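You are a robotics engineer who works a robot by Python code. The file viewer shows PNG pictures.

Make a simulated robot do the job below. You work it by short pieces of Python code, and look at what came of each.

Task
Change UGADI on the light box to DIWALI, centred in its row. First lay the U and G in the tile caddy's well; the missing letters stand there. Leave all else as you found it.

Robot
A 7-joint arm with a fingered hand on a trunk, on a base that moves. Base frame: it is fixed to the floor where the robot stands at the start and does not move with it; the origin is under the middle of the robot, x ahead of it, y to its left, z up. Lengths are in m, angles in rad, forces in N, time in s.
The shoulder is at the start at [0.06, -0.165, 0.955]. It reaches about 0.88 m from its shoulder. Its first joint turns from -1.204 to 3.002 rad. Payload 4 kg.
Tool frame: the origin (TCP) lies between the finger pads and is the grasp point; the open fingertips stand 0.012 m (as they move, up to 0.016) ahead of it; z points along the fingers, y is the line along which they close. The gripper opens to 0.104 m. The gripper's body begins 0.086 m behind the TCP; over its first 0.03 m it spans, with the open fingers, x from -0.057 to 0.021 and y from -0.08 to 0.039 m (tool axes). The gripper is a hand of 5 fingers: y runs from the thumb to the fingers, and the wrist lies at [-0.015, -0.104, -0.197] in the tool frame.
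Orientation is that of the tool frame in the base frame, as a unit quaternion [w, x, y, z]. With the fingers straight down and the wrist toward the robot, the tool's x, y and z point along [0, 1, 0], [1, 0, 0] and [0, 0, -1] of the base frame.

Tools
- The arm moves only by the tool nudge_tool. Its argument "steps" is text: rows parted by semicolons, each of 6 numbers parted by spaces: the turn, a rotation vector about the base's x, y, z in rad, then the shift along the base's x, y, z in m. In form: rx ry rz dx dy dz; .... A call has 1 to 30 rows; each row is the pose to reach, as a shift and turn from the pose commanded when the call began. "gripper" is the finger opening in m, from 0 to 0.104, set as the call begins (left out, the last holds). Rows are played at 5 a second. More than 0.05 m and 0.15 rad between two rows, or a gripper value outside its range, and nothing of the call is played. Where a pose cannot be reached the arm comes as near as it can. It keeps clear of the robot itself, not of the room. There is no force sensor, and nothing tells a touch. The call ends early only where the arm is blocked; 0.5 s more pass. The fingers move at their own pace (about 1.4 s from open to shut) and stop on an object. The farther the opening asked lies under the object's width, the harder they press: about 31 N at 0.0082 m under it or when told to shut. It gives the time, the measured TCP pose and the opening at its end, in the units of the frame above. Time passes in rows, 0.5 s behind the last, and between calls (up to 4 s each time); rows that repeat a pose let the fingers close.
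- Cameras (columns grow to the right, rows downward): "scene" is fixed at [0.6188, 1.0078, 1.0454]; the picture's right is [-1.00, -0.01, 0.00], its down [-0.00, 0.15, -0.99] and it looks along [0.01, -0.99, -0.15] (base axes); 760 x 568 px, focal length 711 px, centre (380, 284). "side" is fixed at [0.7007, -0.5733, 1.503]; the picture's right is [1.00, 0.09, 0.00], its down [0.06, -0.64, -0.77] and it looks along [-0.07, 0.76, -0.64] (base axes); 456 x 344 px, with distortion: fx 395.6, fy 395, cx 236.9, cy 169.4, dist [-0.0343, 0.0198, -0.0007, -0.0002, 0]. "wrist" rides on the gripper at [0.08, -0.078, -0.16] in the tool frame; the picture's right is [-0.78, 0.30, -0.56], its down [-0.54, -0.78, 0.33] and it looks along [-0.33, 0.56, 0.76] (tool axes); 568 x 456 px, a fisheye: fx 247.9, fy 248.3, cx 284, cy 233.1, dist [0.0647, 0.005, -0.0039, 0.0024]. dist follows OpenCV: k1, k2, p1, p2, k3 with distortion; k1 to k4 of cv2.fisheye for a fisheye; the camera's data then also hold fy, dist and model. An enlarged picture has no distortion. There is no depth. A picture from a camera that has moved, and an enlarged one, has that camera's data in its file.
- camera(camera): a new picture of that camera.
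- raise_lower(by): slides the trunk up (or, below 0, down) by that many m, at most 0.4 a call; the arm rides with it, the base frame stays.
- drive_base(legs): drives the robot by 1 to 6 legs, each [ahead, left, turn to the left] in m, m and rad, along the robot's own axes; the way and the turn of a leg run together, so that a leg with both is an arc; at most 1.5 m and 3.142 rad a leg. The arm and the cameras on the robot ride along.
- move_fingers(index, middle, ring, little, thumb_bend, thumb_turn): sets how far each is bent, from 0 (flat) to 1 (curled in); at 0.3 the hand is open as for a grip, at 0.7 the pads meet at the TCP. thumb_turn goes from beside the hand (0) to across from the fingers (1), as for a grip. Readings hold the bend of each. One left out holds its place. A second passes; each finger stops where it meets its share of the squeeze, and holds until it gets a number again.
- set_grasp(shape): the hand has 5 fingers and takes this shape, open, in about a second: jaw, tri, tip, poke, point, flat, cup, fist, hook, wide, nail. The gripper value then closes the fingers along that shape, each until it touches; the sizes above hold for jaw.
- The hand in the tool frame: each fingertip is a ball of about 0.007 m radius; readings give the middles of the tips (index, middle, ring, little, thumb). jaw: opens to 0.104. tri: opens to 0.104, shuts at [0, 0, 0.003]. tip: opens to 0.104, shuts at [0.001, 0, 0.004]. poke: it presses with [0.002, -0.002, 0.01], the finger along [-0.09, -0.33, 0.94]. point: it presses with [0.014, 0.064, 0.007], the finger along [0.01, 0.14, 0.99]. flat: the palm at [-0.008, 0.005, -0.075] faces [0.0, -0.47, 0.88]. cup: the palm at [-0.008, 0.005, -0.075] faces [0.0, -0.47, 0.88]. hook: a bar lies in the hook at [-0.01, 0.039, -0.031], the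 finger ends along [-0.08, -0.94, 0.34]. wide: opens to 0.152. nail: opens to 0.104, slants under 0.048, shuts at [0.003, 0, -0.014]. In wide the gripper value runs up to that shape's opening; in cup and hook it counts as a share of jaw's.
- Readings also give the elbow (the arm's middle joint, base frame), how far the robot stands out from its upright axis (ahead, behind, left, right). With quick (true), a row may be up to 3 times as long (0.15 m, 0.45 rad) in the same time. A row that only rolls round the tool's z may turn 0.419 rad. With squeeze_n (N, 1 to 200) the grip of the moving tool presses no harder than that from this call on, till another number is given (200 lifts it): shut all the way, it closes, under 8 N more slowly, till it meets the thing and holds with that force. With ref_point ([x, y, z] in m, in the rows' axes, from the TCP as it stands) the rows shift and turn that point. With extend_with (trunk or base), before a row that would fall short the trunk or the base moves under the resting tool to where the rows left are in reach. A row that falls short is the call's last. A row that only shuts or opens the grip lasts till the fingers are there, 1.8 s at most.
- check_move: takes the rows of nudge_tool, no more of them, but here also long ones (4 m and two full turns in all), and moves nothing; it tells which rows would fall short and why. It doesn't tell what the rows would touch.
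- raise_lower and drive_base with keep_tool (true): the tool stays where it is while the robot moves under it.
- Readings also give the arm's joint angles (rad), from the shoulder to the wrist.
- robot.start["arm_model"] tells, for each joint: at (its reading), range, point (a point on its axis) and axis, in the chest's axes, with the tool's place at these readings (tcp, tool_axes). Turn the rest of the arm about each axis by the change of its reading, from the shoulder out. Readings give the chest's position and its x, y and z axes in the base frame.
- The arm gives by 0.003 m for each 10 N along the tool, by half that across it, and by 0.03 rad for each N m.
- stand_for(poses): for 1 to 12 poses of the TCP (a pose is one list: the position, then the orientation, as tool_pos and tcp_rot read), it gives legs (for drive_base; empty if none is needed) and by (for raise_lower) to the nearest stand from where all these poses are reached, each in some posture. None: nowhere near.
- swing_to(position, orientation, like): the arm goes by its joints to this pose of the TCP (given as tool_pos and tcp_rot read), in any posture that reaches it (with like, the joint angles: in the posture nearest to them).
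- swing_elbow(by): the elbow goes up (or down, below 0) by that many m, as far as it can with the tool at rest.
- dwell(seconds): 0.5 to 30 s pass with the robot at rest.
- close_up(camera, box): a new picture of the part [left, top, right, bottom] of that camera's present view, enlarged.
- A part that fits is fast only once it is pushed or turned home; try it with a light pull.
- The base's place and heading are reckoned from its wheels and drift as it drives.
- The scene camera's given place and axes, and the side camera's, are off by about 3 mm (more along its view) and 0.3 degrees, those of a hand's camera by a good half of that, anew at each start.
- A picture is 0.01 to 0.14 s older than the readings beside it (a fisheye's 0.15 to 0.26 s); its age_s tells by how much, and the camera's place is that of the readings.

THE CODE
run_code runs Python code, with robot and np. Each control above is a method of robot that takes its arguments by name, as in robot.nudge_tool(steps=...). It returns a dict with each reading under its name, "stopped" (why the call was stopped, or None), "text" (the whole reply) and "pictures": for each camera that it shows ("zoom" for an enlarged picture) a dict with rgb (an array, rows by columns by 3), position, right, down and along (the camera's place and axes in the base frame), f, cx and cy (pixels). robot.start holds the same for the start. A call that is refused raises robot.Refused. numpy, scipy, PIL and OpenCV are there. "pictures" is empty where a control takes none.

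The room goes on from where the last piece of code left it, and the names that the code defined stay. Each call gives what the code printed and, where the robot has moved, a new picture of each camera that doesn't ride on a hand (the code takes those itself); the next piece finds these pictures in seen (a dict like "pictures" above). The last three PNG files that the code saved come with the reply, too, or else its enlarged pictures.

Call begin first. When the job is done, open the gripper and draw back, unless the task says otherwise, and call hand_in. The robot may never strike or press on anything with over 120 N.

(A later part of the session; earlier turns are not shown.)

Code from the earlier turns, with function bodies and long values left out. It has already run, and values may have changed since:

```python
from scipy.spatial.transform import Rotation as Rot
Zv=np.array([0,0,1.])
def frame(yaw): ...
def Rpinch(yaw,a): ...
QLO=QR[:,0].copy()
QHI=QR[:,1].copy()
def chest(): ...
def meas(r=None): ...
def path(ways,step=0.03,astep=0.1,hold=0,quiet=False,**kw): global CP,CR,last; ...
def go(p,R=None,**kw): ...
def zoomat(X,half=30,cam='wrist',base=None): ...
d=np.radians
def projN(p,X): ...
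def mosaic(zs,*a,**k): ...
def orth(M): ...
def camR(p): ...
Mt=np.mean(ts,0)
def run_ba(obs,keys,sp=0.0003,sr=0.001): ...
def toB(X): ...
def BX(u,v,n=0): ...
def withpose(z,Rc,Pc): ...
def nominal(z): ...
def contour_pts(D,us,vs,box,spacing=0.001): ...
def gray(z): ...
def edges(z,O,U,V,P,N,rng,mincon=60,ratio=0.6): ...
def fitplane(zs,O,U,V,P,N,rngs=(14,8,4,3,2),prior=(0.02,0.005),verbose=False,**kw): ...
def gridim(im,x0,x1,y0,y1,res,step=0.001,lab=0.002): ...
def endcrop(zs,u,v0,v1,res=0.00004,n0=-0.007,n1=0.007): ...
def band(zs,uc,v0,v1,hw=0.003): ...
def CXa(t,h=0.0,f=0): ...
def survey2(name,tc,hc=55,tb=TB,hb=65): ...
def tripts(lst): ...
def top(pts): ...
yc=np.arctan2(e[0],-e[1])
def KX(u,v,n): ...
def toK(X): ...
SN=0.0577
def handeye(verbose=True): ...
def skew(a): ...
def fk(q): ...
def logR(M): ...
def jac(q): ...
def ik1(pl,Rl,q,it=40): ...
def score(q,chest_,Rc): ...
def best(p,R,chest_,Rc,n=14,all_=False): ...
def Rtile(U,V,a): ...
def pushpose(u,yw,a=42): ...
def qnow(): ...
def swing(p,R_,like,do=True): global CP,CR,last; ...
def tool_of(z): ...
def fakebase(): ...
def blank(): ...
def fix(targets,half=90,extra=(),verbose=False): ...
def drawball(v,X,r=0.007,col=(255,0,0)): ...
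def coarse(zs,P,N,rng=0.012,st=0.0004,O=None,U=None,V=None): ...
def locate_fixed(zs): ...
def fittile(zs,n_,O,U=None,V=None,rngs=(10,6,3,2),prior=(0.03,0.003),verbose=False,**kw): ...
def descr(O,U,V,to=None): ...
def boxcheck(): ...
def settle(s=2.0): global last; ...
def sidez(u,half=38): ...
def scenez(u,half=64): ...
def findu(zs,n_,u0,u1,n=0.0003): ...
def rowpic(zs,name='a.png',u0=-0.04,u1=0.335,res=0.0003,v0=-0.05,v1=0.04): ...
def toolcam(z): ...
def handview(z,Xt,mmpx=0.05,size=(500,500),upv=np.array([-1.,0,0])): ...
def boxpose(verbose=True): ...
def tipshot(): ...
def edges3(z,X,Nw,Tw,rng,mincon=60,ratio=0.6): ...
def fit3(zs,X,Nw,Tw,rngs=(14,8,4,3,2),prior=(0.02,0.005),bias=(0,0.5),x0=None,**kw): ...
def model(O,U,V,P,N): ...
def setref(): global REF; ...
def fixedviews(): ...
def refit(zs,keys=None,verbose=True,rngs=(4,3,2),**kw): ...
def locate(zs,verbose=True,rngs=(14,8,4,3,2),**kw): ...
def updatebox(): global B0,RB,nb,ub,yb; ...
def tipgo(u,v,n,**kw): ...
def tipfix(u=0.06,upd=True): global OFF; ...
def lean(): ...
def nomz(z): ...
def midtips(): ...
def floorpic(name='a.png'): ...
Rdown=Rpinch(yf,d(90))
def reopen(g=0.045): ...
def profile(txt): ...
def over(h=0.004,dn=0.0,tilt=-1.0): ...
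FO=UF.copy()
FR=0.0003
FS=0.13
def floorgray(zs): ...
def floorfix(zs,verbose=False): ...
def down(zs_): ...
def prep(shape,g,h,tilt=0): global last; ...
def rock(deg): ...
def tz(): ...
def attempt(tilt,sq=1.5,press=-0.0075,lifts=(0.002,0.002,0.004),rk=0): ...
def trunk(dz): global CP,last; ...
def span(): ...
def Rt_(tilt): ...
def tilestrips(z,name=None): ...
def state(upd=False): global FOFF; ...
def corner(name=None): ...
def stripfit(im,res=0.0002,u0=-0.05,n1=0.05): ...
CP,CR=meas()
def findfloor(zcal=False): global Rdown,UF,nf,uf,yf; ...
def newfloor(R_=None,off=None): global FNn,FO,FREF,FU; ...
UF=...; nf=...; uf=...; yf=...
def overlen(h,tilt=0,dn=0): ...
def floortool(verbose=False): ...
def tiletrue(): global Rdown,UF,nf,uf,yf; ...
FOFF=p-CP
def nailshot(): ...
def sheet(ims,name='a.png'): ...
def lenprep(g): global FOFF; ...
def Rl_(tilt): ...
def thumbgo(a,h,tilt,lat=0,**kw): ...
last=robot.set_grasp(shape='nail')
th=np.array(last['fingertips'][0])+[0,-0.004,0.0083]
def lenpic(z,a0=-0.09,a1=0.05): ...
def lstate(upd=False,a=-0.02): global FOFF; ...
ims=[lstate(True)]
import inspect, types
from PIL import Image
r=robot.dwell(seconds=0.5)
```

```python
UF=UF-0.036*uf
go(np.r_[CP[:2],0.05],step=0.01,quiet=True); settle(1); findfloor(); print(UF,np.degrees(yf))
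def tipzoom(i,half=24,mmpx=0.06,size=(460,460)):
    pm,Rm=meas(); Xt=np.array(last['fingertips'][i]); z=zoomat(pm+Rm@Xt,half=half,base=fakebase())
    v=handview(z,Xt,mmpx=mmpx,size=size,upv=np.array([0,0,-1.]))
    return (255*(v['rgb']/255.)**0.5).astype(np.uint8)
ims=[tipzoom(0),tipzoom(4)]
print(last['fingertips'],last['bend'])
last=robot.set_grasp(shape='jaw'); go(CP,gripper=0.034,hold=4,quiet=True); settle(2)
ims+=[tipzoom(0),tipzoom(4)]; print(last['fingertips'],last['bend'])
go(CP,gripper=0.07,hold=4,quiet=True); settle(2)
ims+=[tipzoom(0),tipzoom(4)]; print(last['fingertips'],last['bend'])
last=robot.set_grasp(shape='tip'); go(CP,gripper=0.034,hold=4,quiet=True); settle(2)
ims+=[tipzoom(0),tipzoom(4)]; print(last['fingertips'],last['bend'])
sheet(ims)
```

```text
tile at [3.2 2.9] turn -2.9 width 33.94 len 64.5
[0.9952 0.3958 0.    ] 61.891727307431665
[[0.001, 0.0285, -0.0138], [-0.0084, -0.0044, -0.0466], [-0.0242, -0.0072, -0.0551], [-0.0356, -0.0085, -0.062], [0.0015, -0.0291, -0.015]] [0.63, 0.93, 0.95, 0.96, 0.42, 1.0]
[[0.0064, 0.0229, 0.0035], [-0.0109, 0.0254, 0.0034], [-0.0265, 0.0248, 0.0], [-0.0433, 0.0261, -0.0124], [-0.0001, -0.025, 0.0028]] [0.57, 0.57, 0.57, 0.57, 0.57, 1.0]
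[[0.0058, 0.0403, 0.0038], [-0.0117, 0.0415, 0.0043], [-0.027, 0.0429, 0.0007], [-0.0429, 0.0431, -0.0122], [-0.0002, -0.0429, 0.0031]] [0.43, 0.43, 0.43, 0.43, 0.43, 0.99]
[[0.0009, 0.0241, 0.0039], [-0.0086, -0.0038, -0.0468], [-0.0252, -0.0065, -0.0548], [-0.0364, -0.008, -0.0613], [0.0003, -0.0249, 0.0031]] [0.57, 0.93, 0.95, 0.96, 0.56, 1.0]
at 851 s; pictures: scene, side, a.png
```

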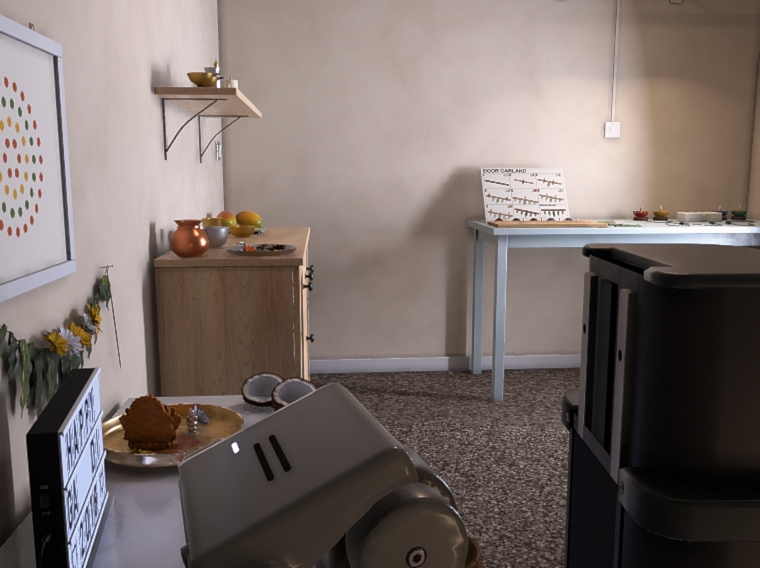

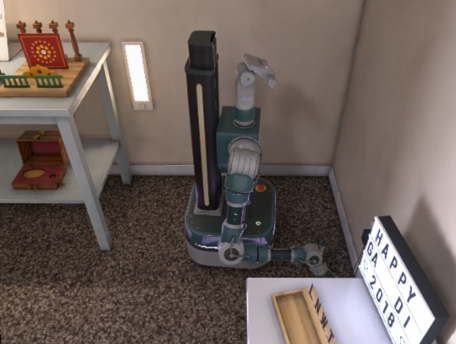

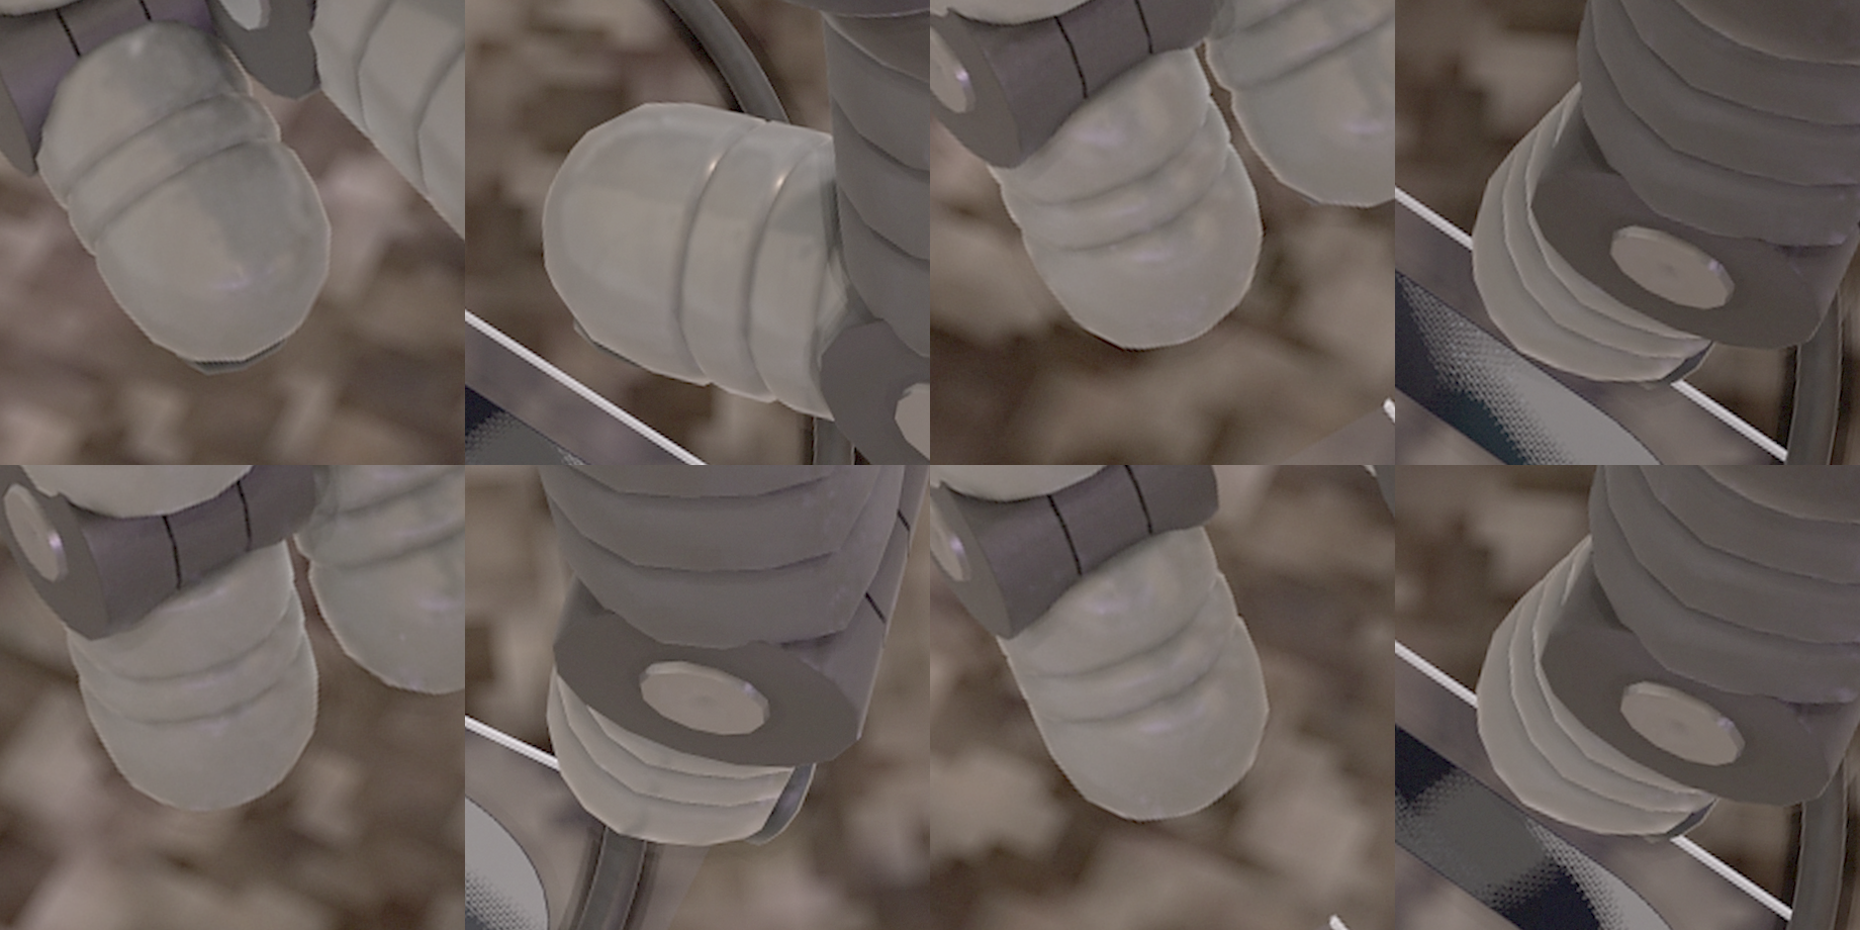

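```python
am=robot.start['arm_model']
print([ (j['range']) for j in am['joints']] if 'joints' in am else am)
print(FO,FS,FR,FOFF,th,Mt)
go(np.r_[CP[:2],0.07],step=0.01,quiet=True); settle(1)
zs=[nomz(zoomat(np.array(X),half=110,base=fakebase())) for X in [(1.12,0.42,0),(1.12,0.28,0)]]
im=mosaic(zs,np.zeros(3),np.array([0,-1.,0]),np.array([1.,0,0]),-0.52,-0.14,0.95,1.22,res=0.0004)
Image.fromarray(gridim((255*(im/255.)**0.6).astype(np.uint8),-0.52,-0.14,0.95,1.22,0.0004,0.01,0.02)).save('a.png')
```

```text
{'at': [2.46842, -0.00157, -1.11247, 1.57638, -1.28945, 2.01027, -1.44129], 'range': [[-1.15192, 2.96706], [-0.40143, 2.56563], [-2.56563, 2.56563], [0.03491, 2.51327], [-2.86234, 2.86234], [-2.00713, 2.00713], [-3.00197, 3.00197]], 'point': [[0.0586, -0.0945, 0.0], [0.0586, -0.1645, 0.0001], [0.122, -0.1643, 0.0799], [0.2632, -0.1459, 0.2717], [0.2397, -0.0539, 0.315], [0.1634, 0.1413, 0.3736], [0.1966, 0.1413, 0.3297]], 'axis': [[0.0, -1.0, 0.0005], [0.7828, -0.0003, -0.6223], [0.6223, 0.002, 0.7828], [-0.7016, -0.4421, 0.5589], [-0.3507, 0.8969, 0.2693], [-0.7907, -0.1295, -0.5983], [0.6033, 0.0009, -0.7975]], 'slides': [False, False, False, False, False, False, False], 'tcp': [0.2682, 0.1565, 0.1765], 'tool_axes': [[-0.0008, 1.0, 0.0005], [1.0, 0.0008, 0.0018], [0.0018, 0.0005, -1.0]]}
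[1.0168 0.3816 0.    ] 0.13 0.0003 [0.0004 0.0007 0.0006] [ 0.0005  0.0239 -0.0059] [ 0.0802 -0.0775 -0.1596]
at 853 s; pictures: scene, side, a.png
```

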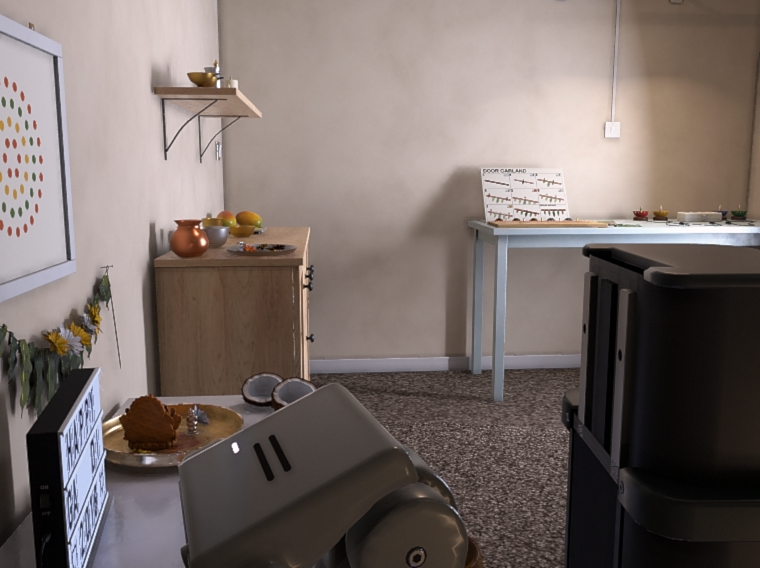

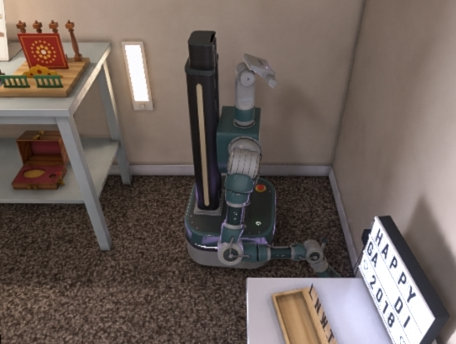

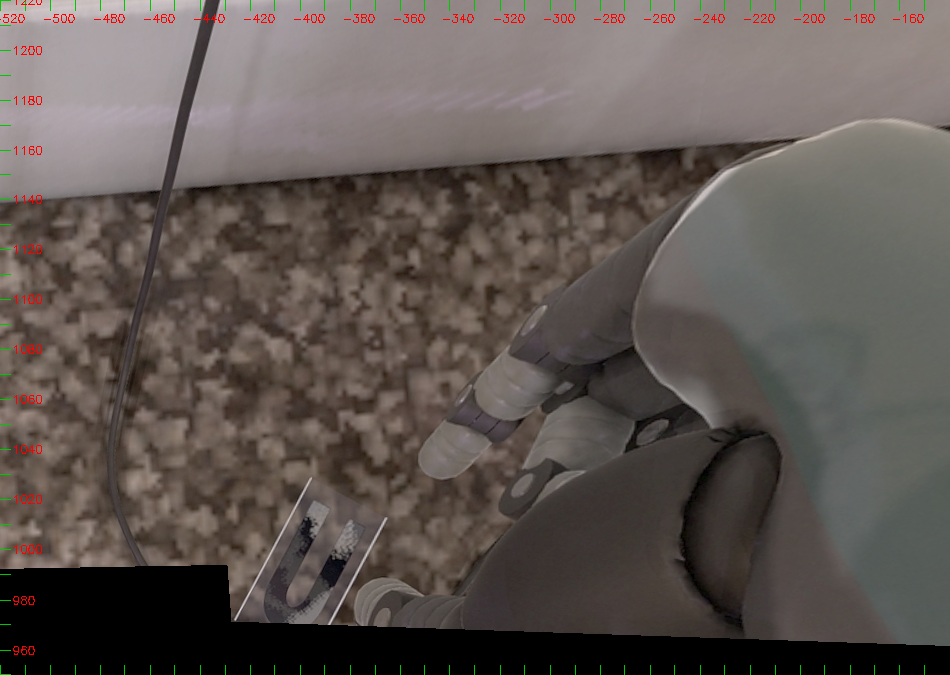

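```python
yw=d(4.5); uw,nw=frame(yw); SK=np.array([1.1517,0.36,0])
def Rsc(phi,yaw=0,down='fingers'):
    u,n=frame(yw+yaw); z=np.cos(phi)*n-np.sin(phi)*Zv; y=-np.sin(phi)*n-np.cos(phi)*Zv
    if down!='fingers': y=-y
    return np.c_[np.cross(y,z),y,z]
c,Rc=chest(); print(QLO,QHI,qnow())
for dn in ['fingers','thumb']:
  for phi in [60,35]:
    R_=Rsc(d(phi),down=dn); p=SK-0.034*nw-0.055*R_[:,2]
    o=best(p,R_,c,Rc,n=30,all_=True); print(dn,phi)
    seen_=[]
    for s,q in o:
        if any(np.abs(q-q2).max()<0.5 for q2 in seen_): continue
        seen_.append(q); pp,RR,pts,_=fk(q); print('  ',round(s,2),q.round(2),'elbow',(Rc@pts[3]+c).round(2),'w5',(Rc@pts[5]+c).round(2),'w6',(Rc@pts[6]+c).round(2))
        if len(seen_)>3: break
uc,nc=frame(yc)
for cz in [0.95,1.1]:
  for nm,su in [('L',-0.0897),('I',0.0897)]:
    for flip in [0,1]:
        R_=Rpinch(yc+flip*np.pi,d(90)); p=KX(su,0.045,SN+0.004); c2=np.r_[c[:2],cz]
        o=best(p,R_,c2,Rc,n=20,all_=True); print(cz,nm,flip,[(round(s,2),q.round(2).tolist()) for s,q in o[:2]])
```

```text
[-1.1519 -0.4014 -2.5656  0.0349 -2.8623 -2.0071 -3.002 ] [2.9671 2.5656 2.5656 2.5133 2.8623 2.0071 3.002 ] [-0.18   0.429 -0.063  1.772  0.063 -1.075  0.67 ]
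fingers 60
   0.75 [ 0.83  0.78 -1.36  1.1  -1.87  1.16  0.25] elbow [0.82 0.29 0.44] w5 [1.08 0.37 0.27] w6 [1.07 0.37 0.22]
   0.69 [ 1.09  0.77 -1.88  1.09 -1.57  0.97  0.29] elbow [0.85 0.3  0.48] w5 [1.08 0.37 0.27] w6 [1.07 0.37 0.22]
   0.33 [ 0.52 -0.08  0.7   1.09 -0.46 -1.57  2.5 ] elbow [0.81 0.53 0.32] w5 [1.08 0.37 0.27] w6 [1.07 0.37 0.22]
   0.24 [ 0.61 -0.16  0.91  1.09  2.49  1.51 -0.75] elbow [0.83 0.56 0.34] w5 [1.08 0.37 0.27] w6 [1.07 0.37 0.22]
fingers 35
   0.57 [ 0.6   0.96 -1.35  1.38 -2.28  0.64  0.61] elbow [0.75 0.25 0.43] w5 [0.97 0.36 0.23] w6 [0.99 0.36 0.18]
   0.5 [ 0.63  0.97 -1.4   1.38  0.87 -0.62 -2.51] elbow [0.75 0.25 0.44] w5 [0.97 0.36 0.23] w6 [0.99 0.36 0.18]
   0.4 [ 1.    0.94 -1.97  1.38  0.87 -0.44 -2.21] elbow [0.8  0.26 0.48] w5 [0.97 0.36 0.23] w6 [0.99 0.36 0.18]
   0.4 [ 0.11  0.06  0.42  1.38  0.17 -1.23  2.6 ] elbow [0.68 0.49 0.27] w5 [0.97 0.36 0.23] w6 [0.99 0.36 0.18]
thumb 60
   0.38 [ 0.22  0.91 -0.99  1.27  1.64  0.42 -0.52] elbow [0.69 0.26 0.39] w5 [0.9  0.33 0.17] w6 [0.95 0.33 0.14]
   0.35 [ 0.36  0.96 -1.24  1.27 -1.4  -0.52  2.65] elbow [0.71 0.25 0.41] w5 [0.9  0.33 0.17] w6 [0.95 0.33 0.14]
   0.31 [ 0.13 -0.09  0.83  1.27  1.11 -0.81 -1.57] elbow [0.68 0.54 0.27] w5 [0.9  0.33 0.17] w6 [0.95 0.33 0.14]
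   0.29 [-0.09  0.33  0.17  1.27  1.61 -0.33 -1.38] elbow [0.62 0.41 0.28] w5 [0.9  0.33 0.17] w6 [0.95 0.33 0.14]
thumb 35
   0.44 [ 0.07  0.1   0.65  0.79  2.22 -0.99 -2.43] elbow [0.67 0.47 0.27] w5 [0.85 0.32 0.06] w6 [0.91 0.33 0.06]
   0.44 [ 0.08  0.59 -0.68  0.79  0.76  0.94  0.08] elbow [0.67 0.34 0.32] w5 [0.85 0.32 0.06] w6 [0.91 0.33 0.06]
   0.44 [-0.01  0.31  0.09  0.79 -0.21  0.86  0.46] elbow [0.64 0.41 0.28] w5 [0.85 0.32 0.06] w6 [0.91 0.33 0.06]
   0.44 [ 0.04  0.15  0.52  0.79 -0.76  0.95  0.66] elbow [0.66 0.46 0.27] w5 [0.85 0.32 0.06] w6 [0.91 0.33 0.06]
0.95 L 0 [(np.float64(0.64), [-0.51, 0.9, 0.87, 1.27, 1.53, -1.29, -1.12]), (np.float64(0.58), [-0.57, 0.93, 0.85, 1.27, 1.59, -1.25, -1.12])]
0.95 L 1 [(np.float64(0.31), [0.78, 0.29, 1.23, 1.24, -1.31, -1.7, 1.44]), (np.float64(0.2), [0.68, 0.33, 1.11, 1.24, -1.15, -1.8, 1.48])]
0.95 I 0 []
0.95 I 1 []
1.1 L 0 [(np.float64(0.48), [-0.15, 0.76, 0.72, 0.83, 1.34, -1.21, -1.49]), (np.float64(0.48), [-0.08, 0.7, 0.84, 0.83, 1.18, -1.28, -1.52])]
1.1 L 1 [(np.float64(0.44), [0.85, 1.11, -1.7, 0.79, -1.62, 1.33, -0.53]), (np.float64(0.44), [0.58, 0.39, 1.17, 0.79, -1.03, -1.53, 1.83])]
1.1 I 0 []
1.1 I 1 []
at 853 s; pictures: none, as the robot has not moved
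```

```python
go(UF+0.05*Zv,Rdown,quiet=True); print(qnow())
prep('nail',0.036,0.002,-1.0)
tz(); print(UF,np.degrees(yf))
ims=[nailshot()]
go(np.r_[CP[:2],-0.0075],step=0.002,quiet=True); settle(1); tz(); ims.append(nailshot())
go(CP,gripper=0.0,squeeze_n=2.5,hold=8,quiet=True); tz(); ims.append(nailshot())
sheet(ims)
```

```text
[ 0.131  0.89  -0.545  1.368  1.602 -0.836 -1.286]
tile at [-3.8 -0.4] turn 0.0 width 34.20 len 64.2
tile at [1.7 0.2] turn -0.0 width 33.81 len 51.0
   true z 1.82 tilt -0.79
[0.9932 0.3966 0.    ] 61.859400127805834
z 2.0 cmd 2.0 [0.0024, 0.0249, -0.013] [0.001, -0.0258, -0.015] 0.0363
   true z -6.27 tilt -0.67
z -6.9 cmd -7.5 [0.0024, 0.0249, -0.013] [0.0021, -0.027, -0.0148] 0.0365
   true z -6.08 tilt -0.81
z -6.7 cmd -7.5 [0.0017, 0.0211, -0.0144] [0.0015, -0.0226, -0.0153] 0.0294
at 873 s; pictures: scene, side, a.png
```

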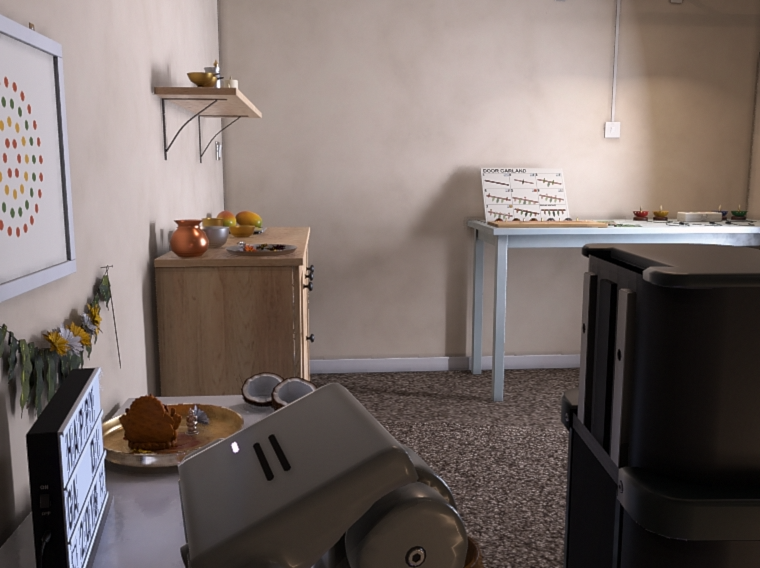

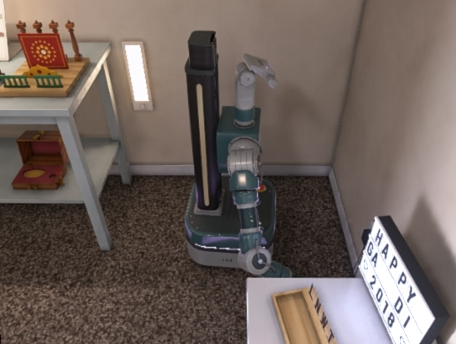

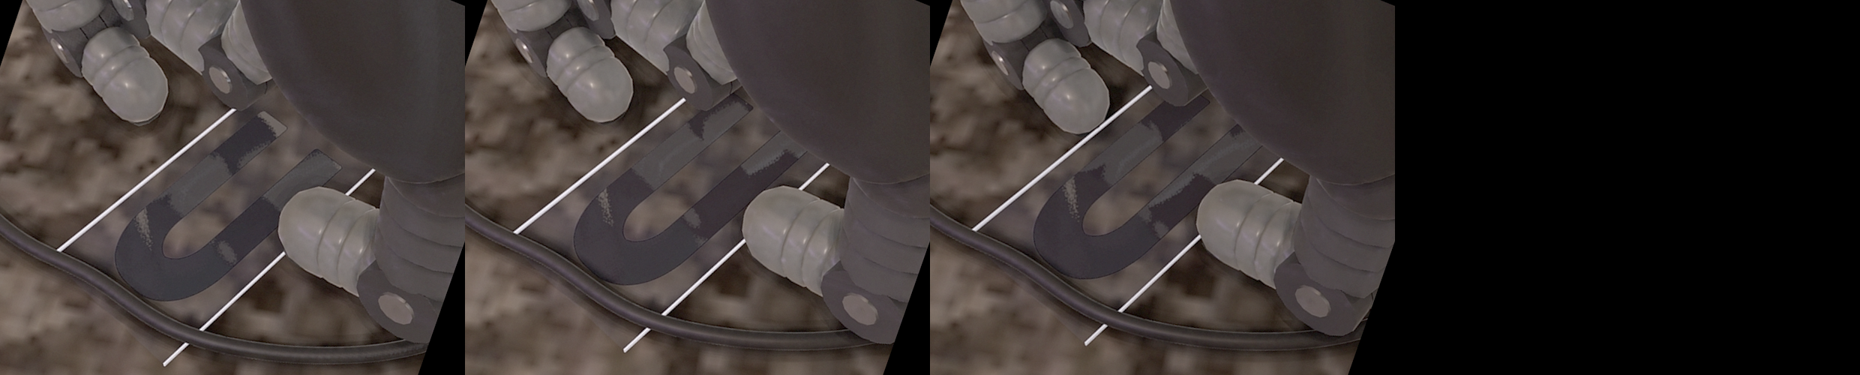

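```python
P0,R0=CP.copy(),CR.copy(); tgt=SK-0.085*nw; dy=yw-yf
ims=[]
for s in np.linspace(0,1,5)[1:]:
    Rz=Rot.from_rotvec([0,0,dy*s]).as_matrix(); cen=UF+(tgt-UF)*s
    go(cen+Rz@(P0-UF),Rz@R0,step=0.004,astep=0.04,quiet=True); ims.append(nailshot())
    if last['finger_gap']<0.027: break
UF=cen; yf=yf+dy*s; uf,nf=frame(yf); Rdown=Rpinch(yf,d(90)); print(s,UF,qnow())
sheet(ims)
```

```text
z -5.9 cmd -7.5 [0.0031, 0.0158, -0.0145] [0.002, -0.0187, -0.0153] 0.021
0.25 [1.0117 0.3858 0.    ] [ 0.131  0.752 -0.51   1.159  1.592 -0.688 -1.271]
at 875 s; pictures: scene, side, a.png
```

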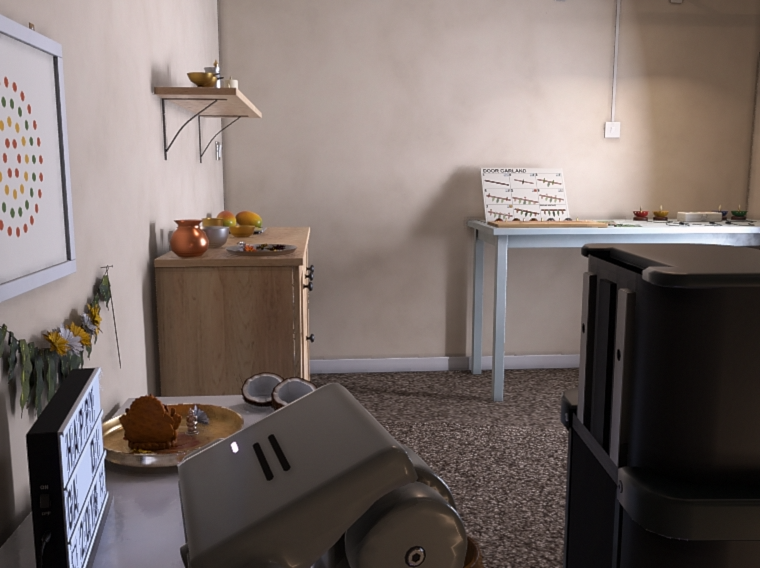

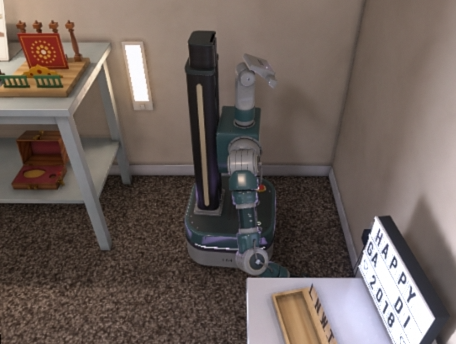

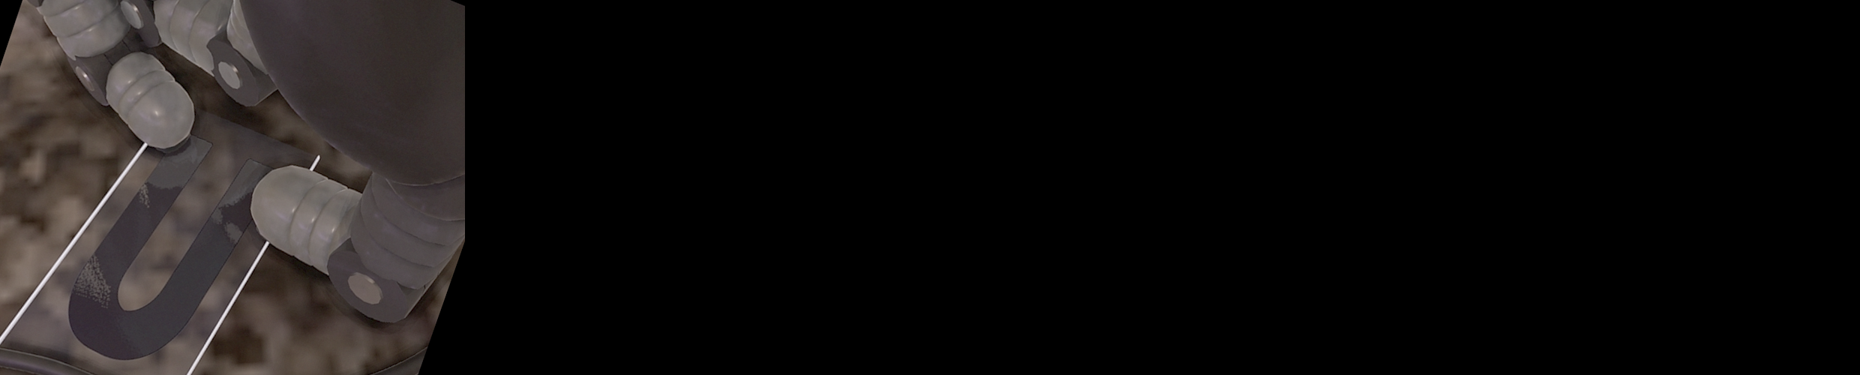

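```python
go(np.r_[CP[:2],0.045],step=0.004,quiet=True); go(CP,gripper=0.04,hold=3,quiet=True,squeeze_n=5)
UF=np.array([0.9932,0.3966,0.]); yf=d(61.86); uf,nf=frame(yf)
go(UF+0.06*Zv+0.0*nw,Rpinch(yw,d(90)),quiet=True); settle(1); findfloor(); print(UF,np.degrees(yf),qnow())
last=robot.set_grasp(shape='point'); settle(3); print(last['fingertips'],last['bend'])
r=robot.camera(camera='wrist'); Image.fromarray((255*(r['pictures']['wrist']['rgb']/255.)**0.6).astype(np.uint8)).resize((1136,912)).save('a.png')
```

```text
tile at [1.4 2.4] turn 1.7 width 33.94 len 66.0
[0.9955 0.398  0.    ] 63.510062261978064 [-0.211  0.688 -0.208  1.723  0.438 -0.726  0.279]
[[0.0138, 0.0624, 0.0008], [-0.0102, -0.007, -0.0568], [-0.0253, -0.01, -0.0633], [-0.0366, -0.0098, -0.0672], [0.0178, 0.0309, -0.0269]] [0.28, 1.0, 1.0, 1.0, 1.0, 0.87]
at 887 s; pictures: scene, side, a.png
```

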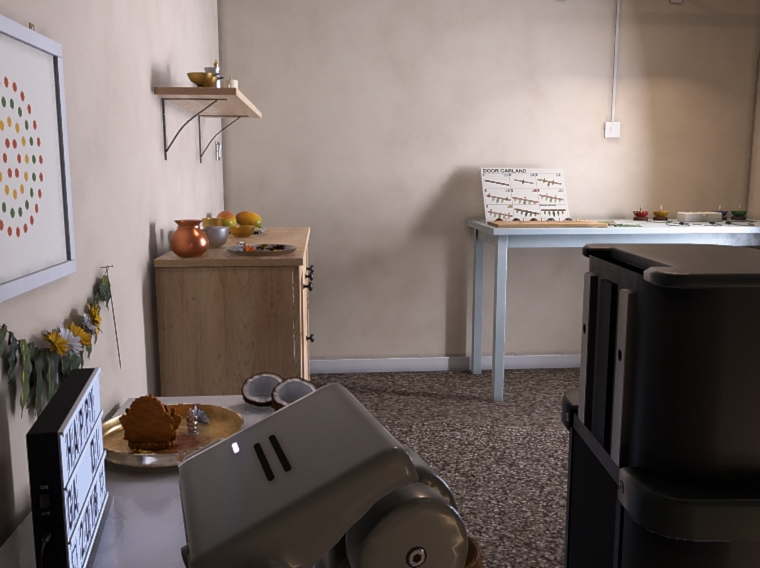

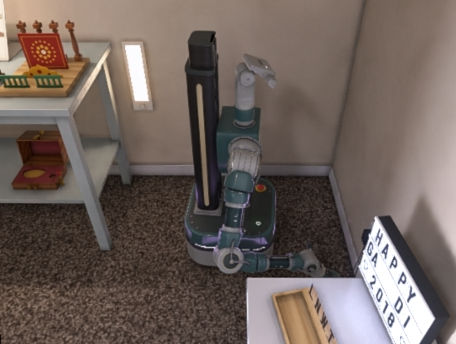

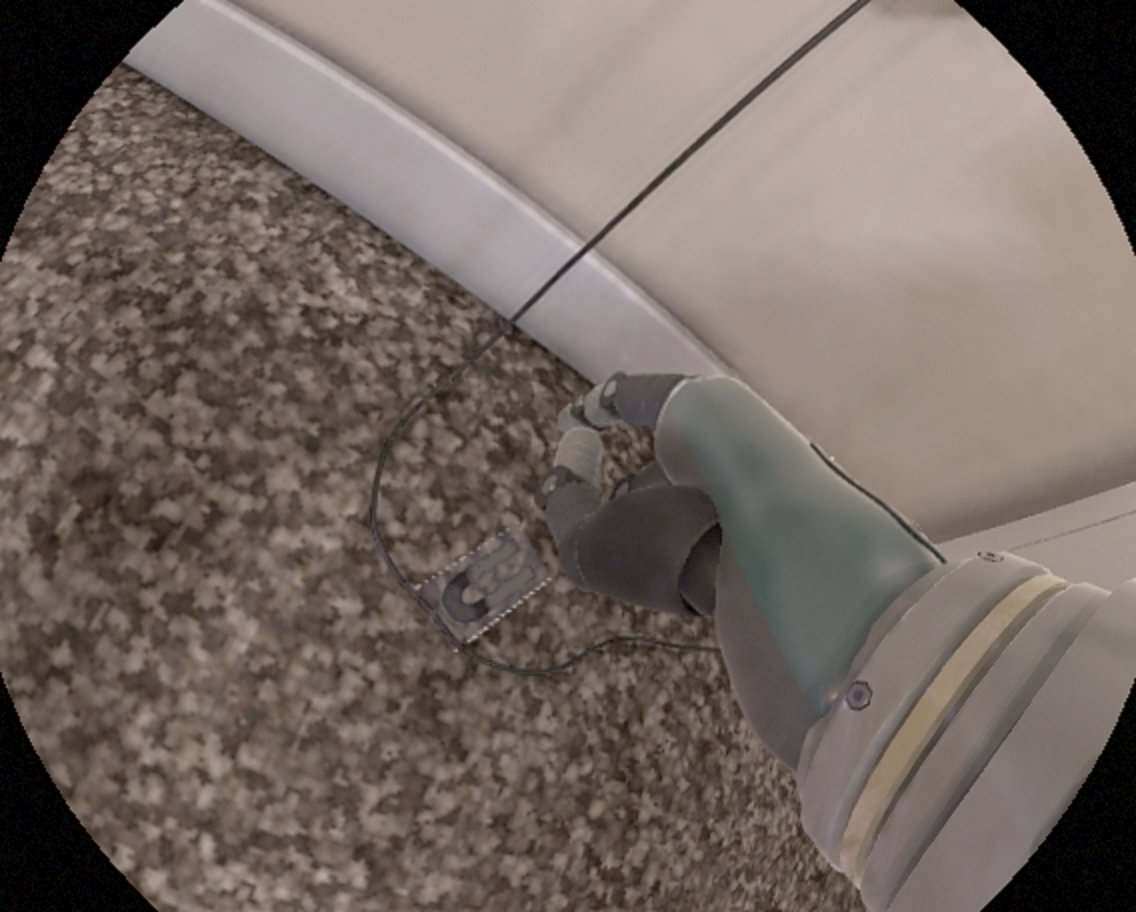

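```python
def Rpad(yaw,t): return Rpinch(yaw,d(90))@Rot.from_rotvec([-d(t),0,0]).as_matrix()
Rp=Rpad(d(-5),14); print(Rp[:,2])
pt=np.array([0.0138,0.0632,0.0005])
def padgo(X,R_=None,**kw):
    R_=CR if R_ is None else R_
    return go(np.array(X)-R_@pt,R_,quiet=True,**kw)
def padpic(X=None,half=60,S=0.06,upd=True):
    X=UF if X is None else X
    z=nomz(zoomat(X,half=half,base=fakebase())); p,Rt=tool_of(z); f0=p+Rt@np.array(last['fingertips'][0])
    print('tip',f0.round(4),'cmd',(CP+CR@pt).round(4),last['fingertips'][0],last['bend'][0])
    return gridim((255*(mosaic([z],np.r_[X[:2],0.0005],uw,nw,-S,S,-S,S,res=0.00025)/255.)**0.6).astype(np.uint8),-S,S,-S,S,0.00025,0.005,0.02)
padgo(UF+0.05*Zv,Rp); padgo(UF+0.014*Zv); settle(1); ims=[padpic()]; tz(); print(qnow())
for h in [0.009,0.007]:
    padgo(UF+h*Zv,step=0.002); settle(1); ims.append(padpic()); tz()
padgo(UF+0.007*Zv+0.01*nw,step=0.002); settle(1); ims.append(padpic()); tz()
sheet(ims)
```

```text
[ 0.241  -0.0211 -0.9703]
tip [0.9949 0.3971 0.0158] cmd [0.9955 0.398  0.014 ] [0.0138, 0.0624, 0.0008] 0.28
   true z 1.31 tilt -14.03
[-0.476  0.384  0.009  1.614  0.066 -0.262  0.365]
tip [0.9962 0.3975 0.0093] cmd [0.9955 0.398  0.009 ] [0.0138, 0.0624, 0.0008] 0.28
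   true z -4.39 tilt -14.03
tip [0.9967 0.3987 0.0073] cmd [0.9955 0.398  0.007 ] [0.0138, 0.0624, 0.0008] 0.28
   true z -6.62 tilt -14.04
tip [1.005  0.4004 0.0078] cmd [1.0055 0.3988 0.007 ] [0.014, 0.0615, -0.0007] 0.29
   true z -7.78 tilt -14.08
at 896 s; pictures: scene, side, a.png
```

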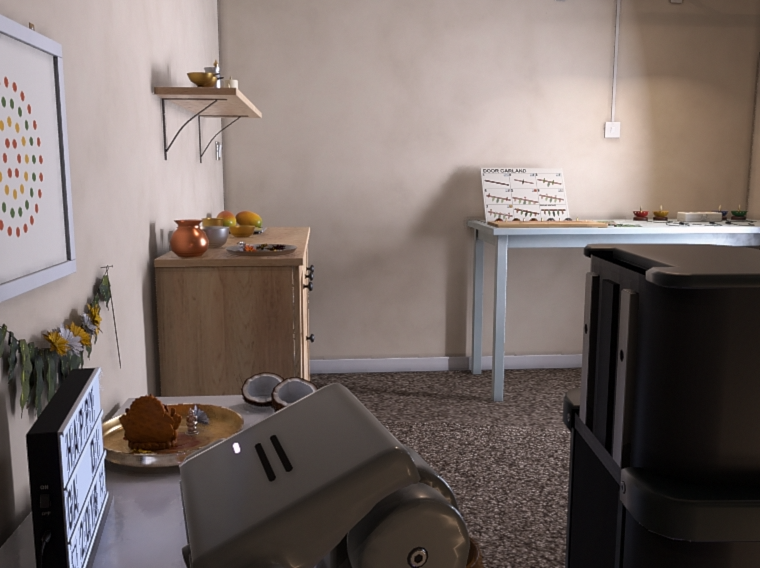

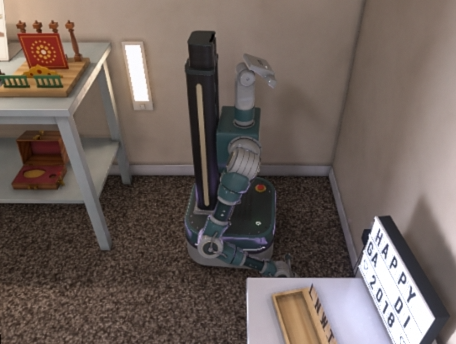

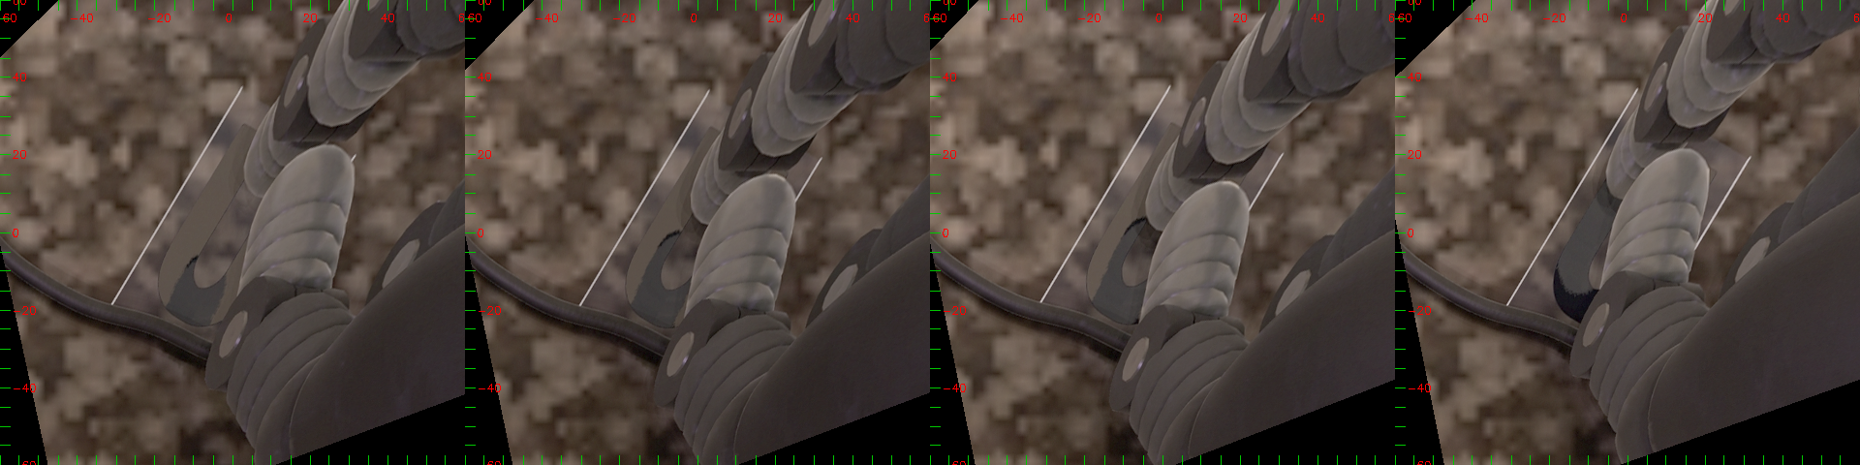

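```python
ims=[]
padgo(UF+0.005*Zv+0.01*nw,step=0.002); settle(1); ims.append(padpic()); tz()
padgo(UF+0.005*Zv+0.0*nw,step=0.002); settle(1); ims.append(padpic()); tz()
padgo(UF+0.003*Zv+0.0*nw,step=0.002); padgo(UF+0.003*Zv+0.01*nw,step=0.002); settle(1); ims.append(padpic()); tz()
padgo(UF+0.02*Zv+0.01*nw,step=0.004); settle(1); ims.append(padpic())
sheet(ims)
```

```text
tip [1.008  0.4    0.0077] cmd [1.0055 0.3988 0.005 ] [0.0144, 0.0634, -0.0005] 0.28
   true z -8.67 tilt -14.17
tip [0.9974 0.4005 0.0076] cmd [0.9955 0.398  0.005 ] [0.0144, 0.0634, -0.0005] 0.29
   true z -8.23 tilt -14.16
tip [1.0058 0.3993 0.0061] cmd [1.0055 0.3988 0.003 ] [0.0138, 0.0624, -0.0003] 0.29
   true z -9.59 tilt -14.46
tip [1.0056 0.4002 0.0212] cmd [1.0055 0.3988 0.02  ] [0.0138, 0.0624, -0.0003] 0.29
at 906 s; pictures: scene, side, a.png
```

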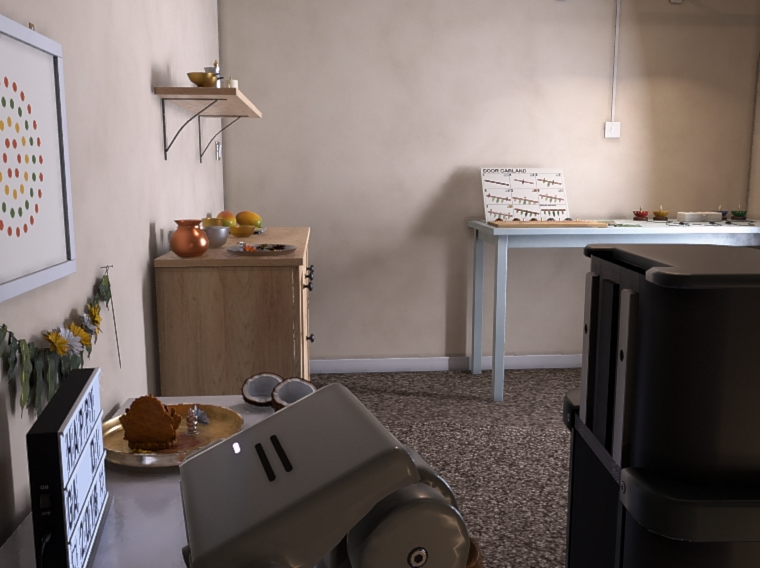

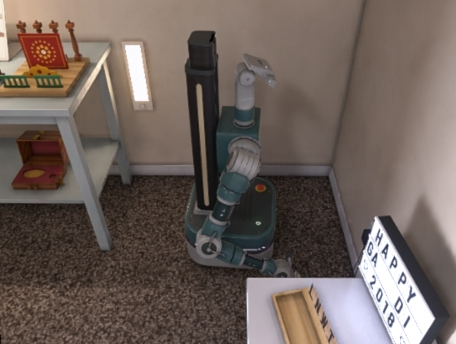

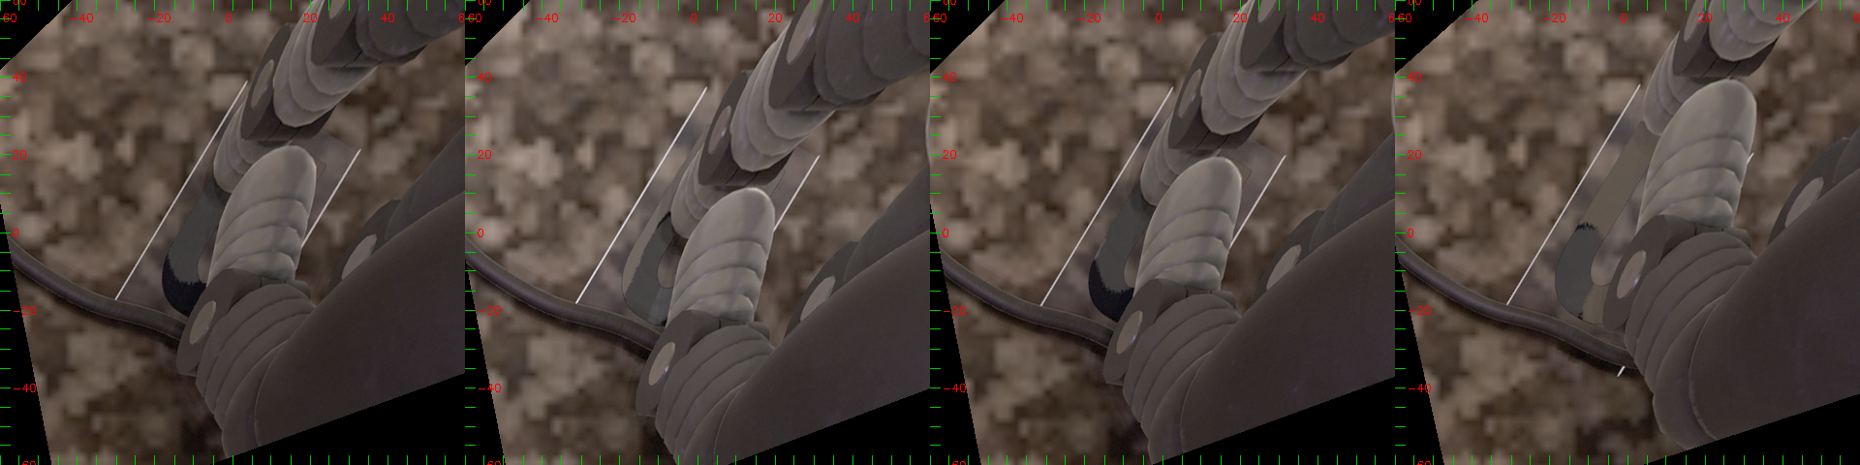

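```python
go(np.array([0.99,0.40,0.06]),Rl_(0),quiet=True); print(qnow())
last=robot.set_grasp(shape='nail'); go(CP,gripper=0.042,hold=4,quiet=True,squeeze_n=5); settle(3); findfloor(); print(last['fingertips'])
pt=np.array([0.0015,-0.0233,-0.006])
def padpic(X=None,half=70,S=0.06,i=4):
    X=UF if X is None else X
    z=nomz(zoomat(X,half=half,base=fakebase())); p,Rt=tool_of(z); f0=p+Rt@np.array(last['fingertips'][i])
    print('tip',f0.round(4),'pt',(p+Rt@pt).round(4),'cmd',(CP+CR@pt).round(4),last['fingertips'][i],last['finger_gap'])
    return gridim((255*(mosaic([z],np.r_[X[:2],0.0005],uw,nw,-S,S,-S,S,res=0.00025)/255.)**0.6).astype(np.uint8),-S,S,-S,S,0.00025,0.005,0.02)
S0=UF-0.037*uf+0.001*nf
padgo(S0+0.01*Zv,Rl_(-4)); settle(1); ims=[padpic()]
padgo(S0-0.001*Zv,step=0.002); settle(1); ims.append(padpic()); tz()
padgo(S0-0.001*Zv+0.02*uf,step=0.003); settle(1); ims.append(padpic(UF+0.016*uf))
sheet(ims)
```

```text
[-0.232  0.339 -0.044  1.785 -0.084 -1.004  0.7  ]
tile at [0.9 0.1] turn -0.1 width 33.96 len 66.0
[[0.001, 0.0281, -0.0138], [-0.0085, -0.0034, -0.0462], [-0.0233, -0.0071, -0.0552], [-0.036, -0.0082, -0.0619], [0.0012, -0.0282, -0.0151]]
tip [0.9605 0.4201 0.0228] pt [0.9656 0.4179 0.014 ] cmd [0.9637 0.4152 0.01  ] [0.0012, -0.0282, -0.0151] 0.0417
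!! t: 917.2
tool_pos: [0.9853, 0.4058, -0.0027]
tcp_rot: [0.029, 0.85, 0.526, 0.018]
finger_gap: 0.0417
shape: nail
bend: [0.64, 0.93, 0.95, 0.96, 0.41, 1.0]
fingertips: [[0.001, 0.0281, -0.0138], [-0.0085, -0.0034, -0.0462], [-0.0233, -0.0071, -0.0552], [-0.036, -0.0082, -0.0619], [0.0012, -0.0282, -0.0151]]
joint angles: [-0.234, 0.346, -0.141, 1.58, -0.258, -0.764, 0.913]
elbow: [0.5723, 0.4086, 0.2918]
joints allow a turn about the tool's z of: [0.0, -1.047]
trunk travel left (down, up): [-0.103, 0.807]
robot x, y, heading: [0.5639, 0.6859, 0.005]
stands out: [0.48, 0.24, 0.24, 0.344]
chest position: [0.5678, 0.6852, 0.6084]
chest axes: [[1.0, -0.0005, -0.0008], [0.0005, 1.0, 0.0024], [0.0008, -0.0024, 1.0]]
stopped in row 6: the arm was blocked (arm near the robot's body); the commanded pose is now the measured one
cmd [ 0.9842  0.4032 -0.0054]
Traceback (most recent call last):
  File "code97", line 11, in <module>
    padgo(S0-0.001*Zv,step=0.002); settle(1); ims.append(padpic()); tz()
    ~~~~~^^^^^^^^^^^^^^^^^^^^^^^^
  File "code95", line 6, in padgo
    return go(np.array(X)-R_@pt,R_,quiet=True,**kw)
  File "code10", line 32, in go
    def go(p,R=None,**kw): return path([(p,R)],**kw)
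                                  ~~~~^^^^^^^^^^^^^^
  File "code10", line 29, in path
    print('!!',r['text']); print('cmd',CP); CP,CR=p,Rm; raise Blocked(str(r['stopped']))
                                                        ^^^^^^^^^^^^^^^^^^^^^^^^^^^^^^^^
Blocked: stopped in row 6: the arm was blocked (arm near the robot's body); the commanded pose is now the measured one
at 917 s; pictures: scene, side, 1114_zoom.png, 1117_zoom.png
```

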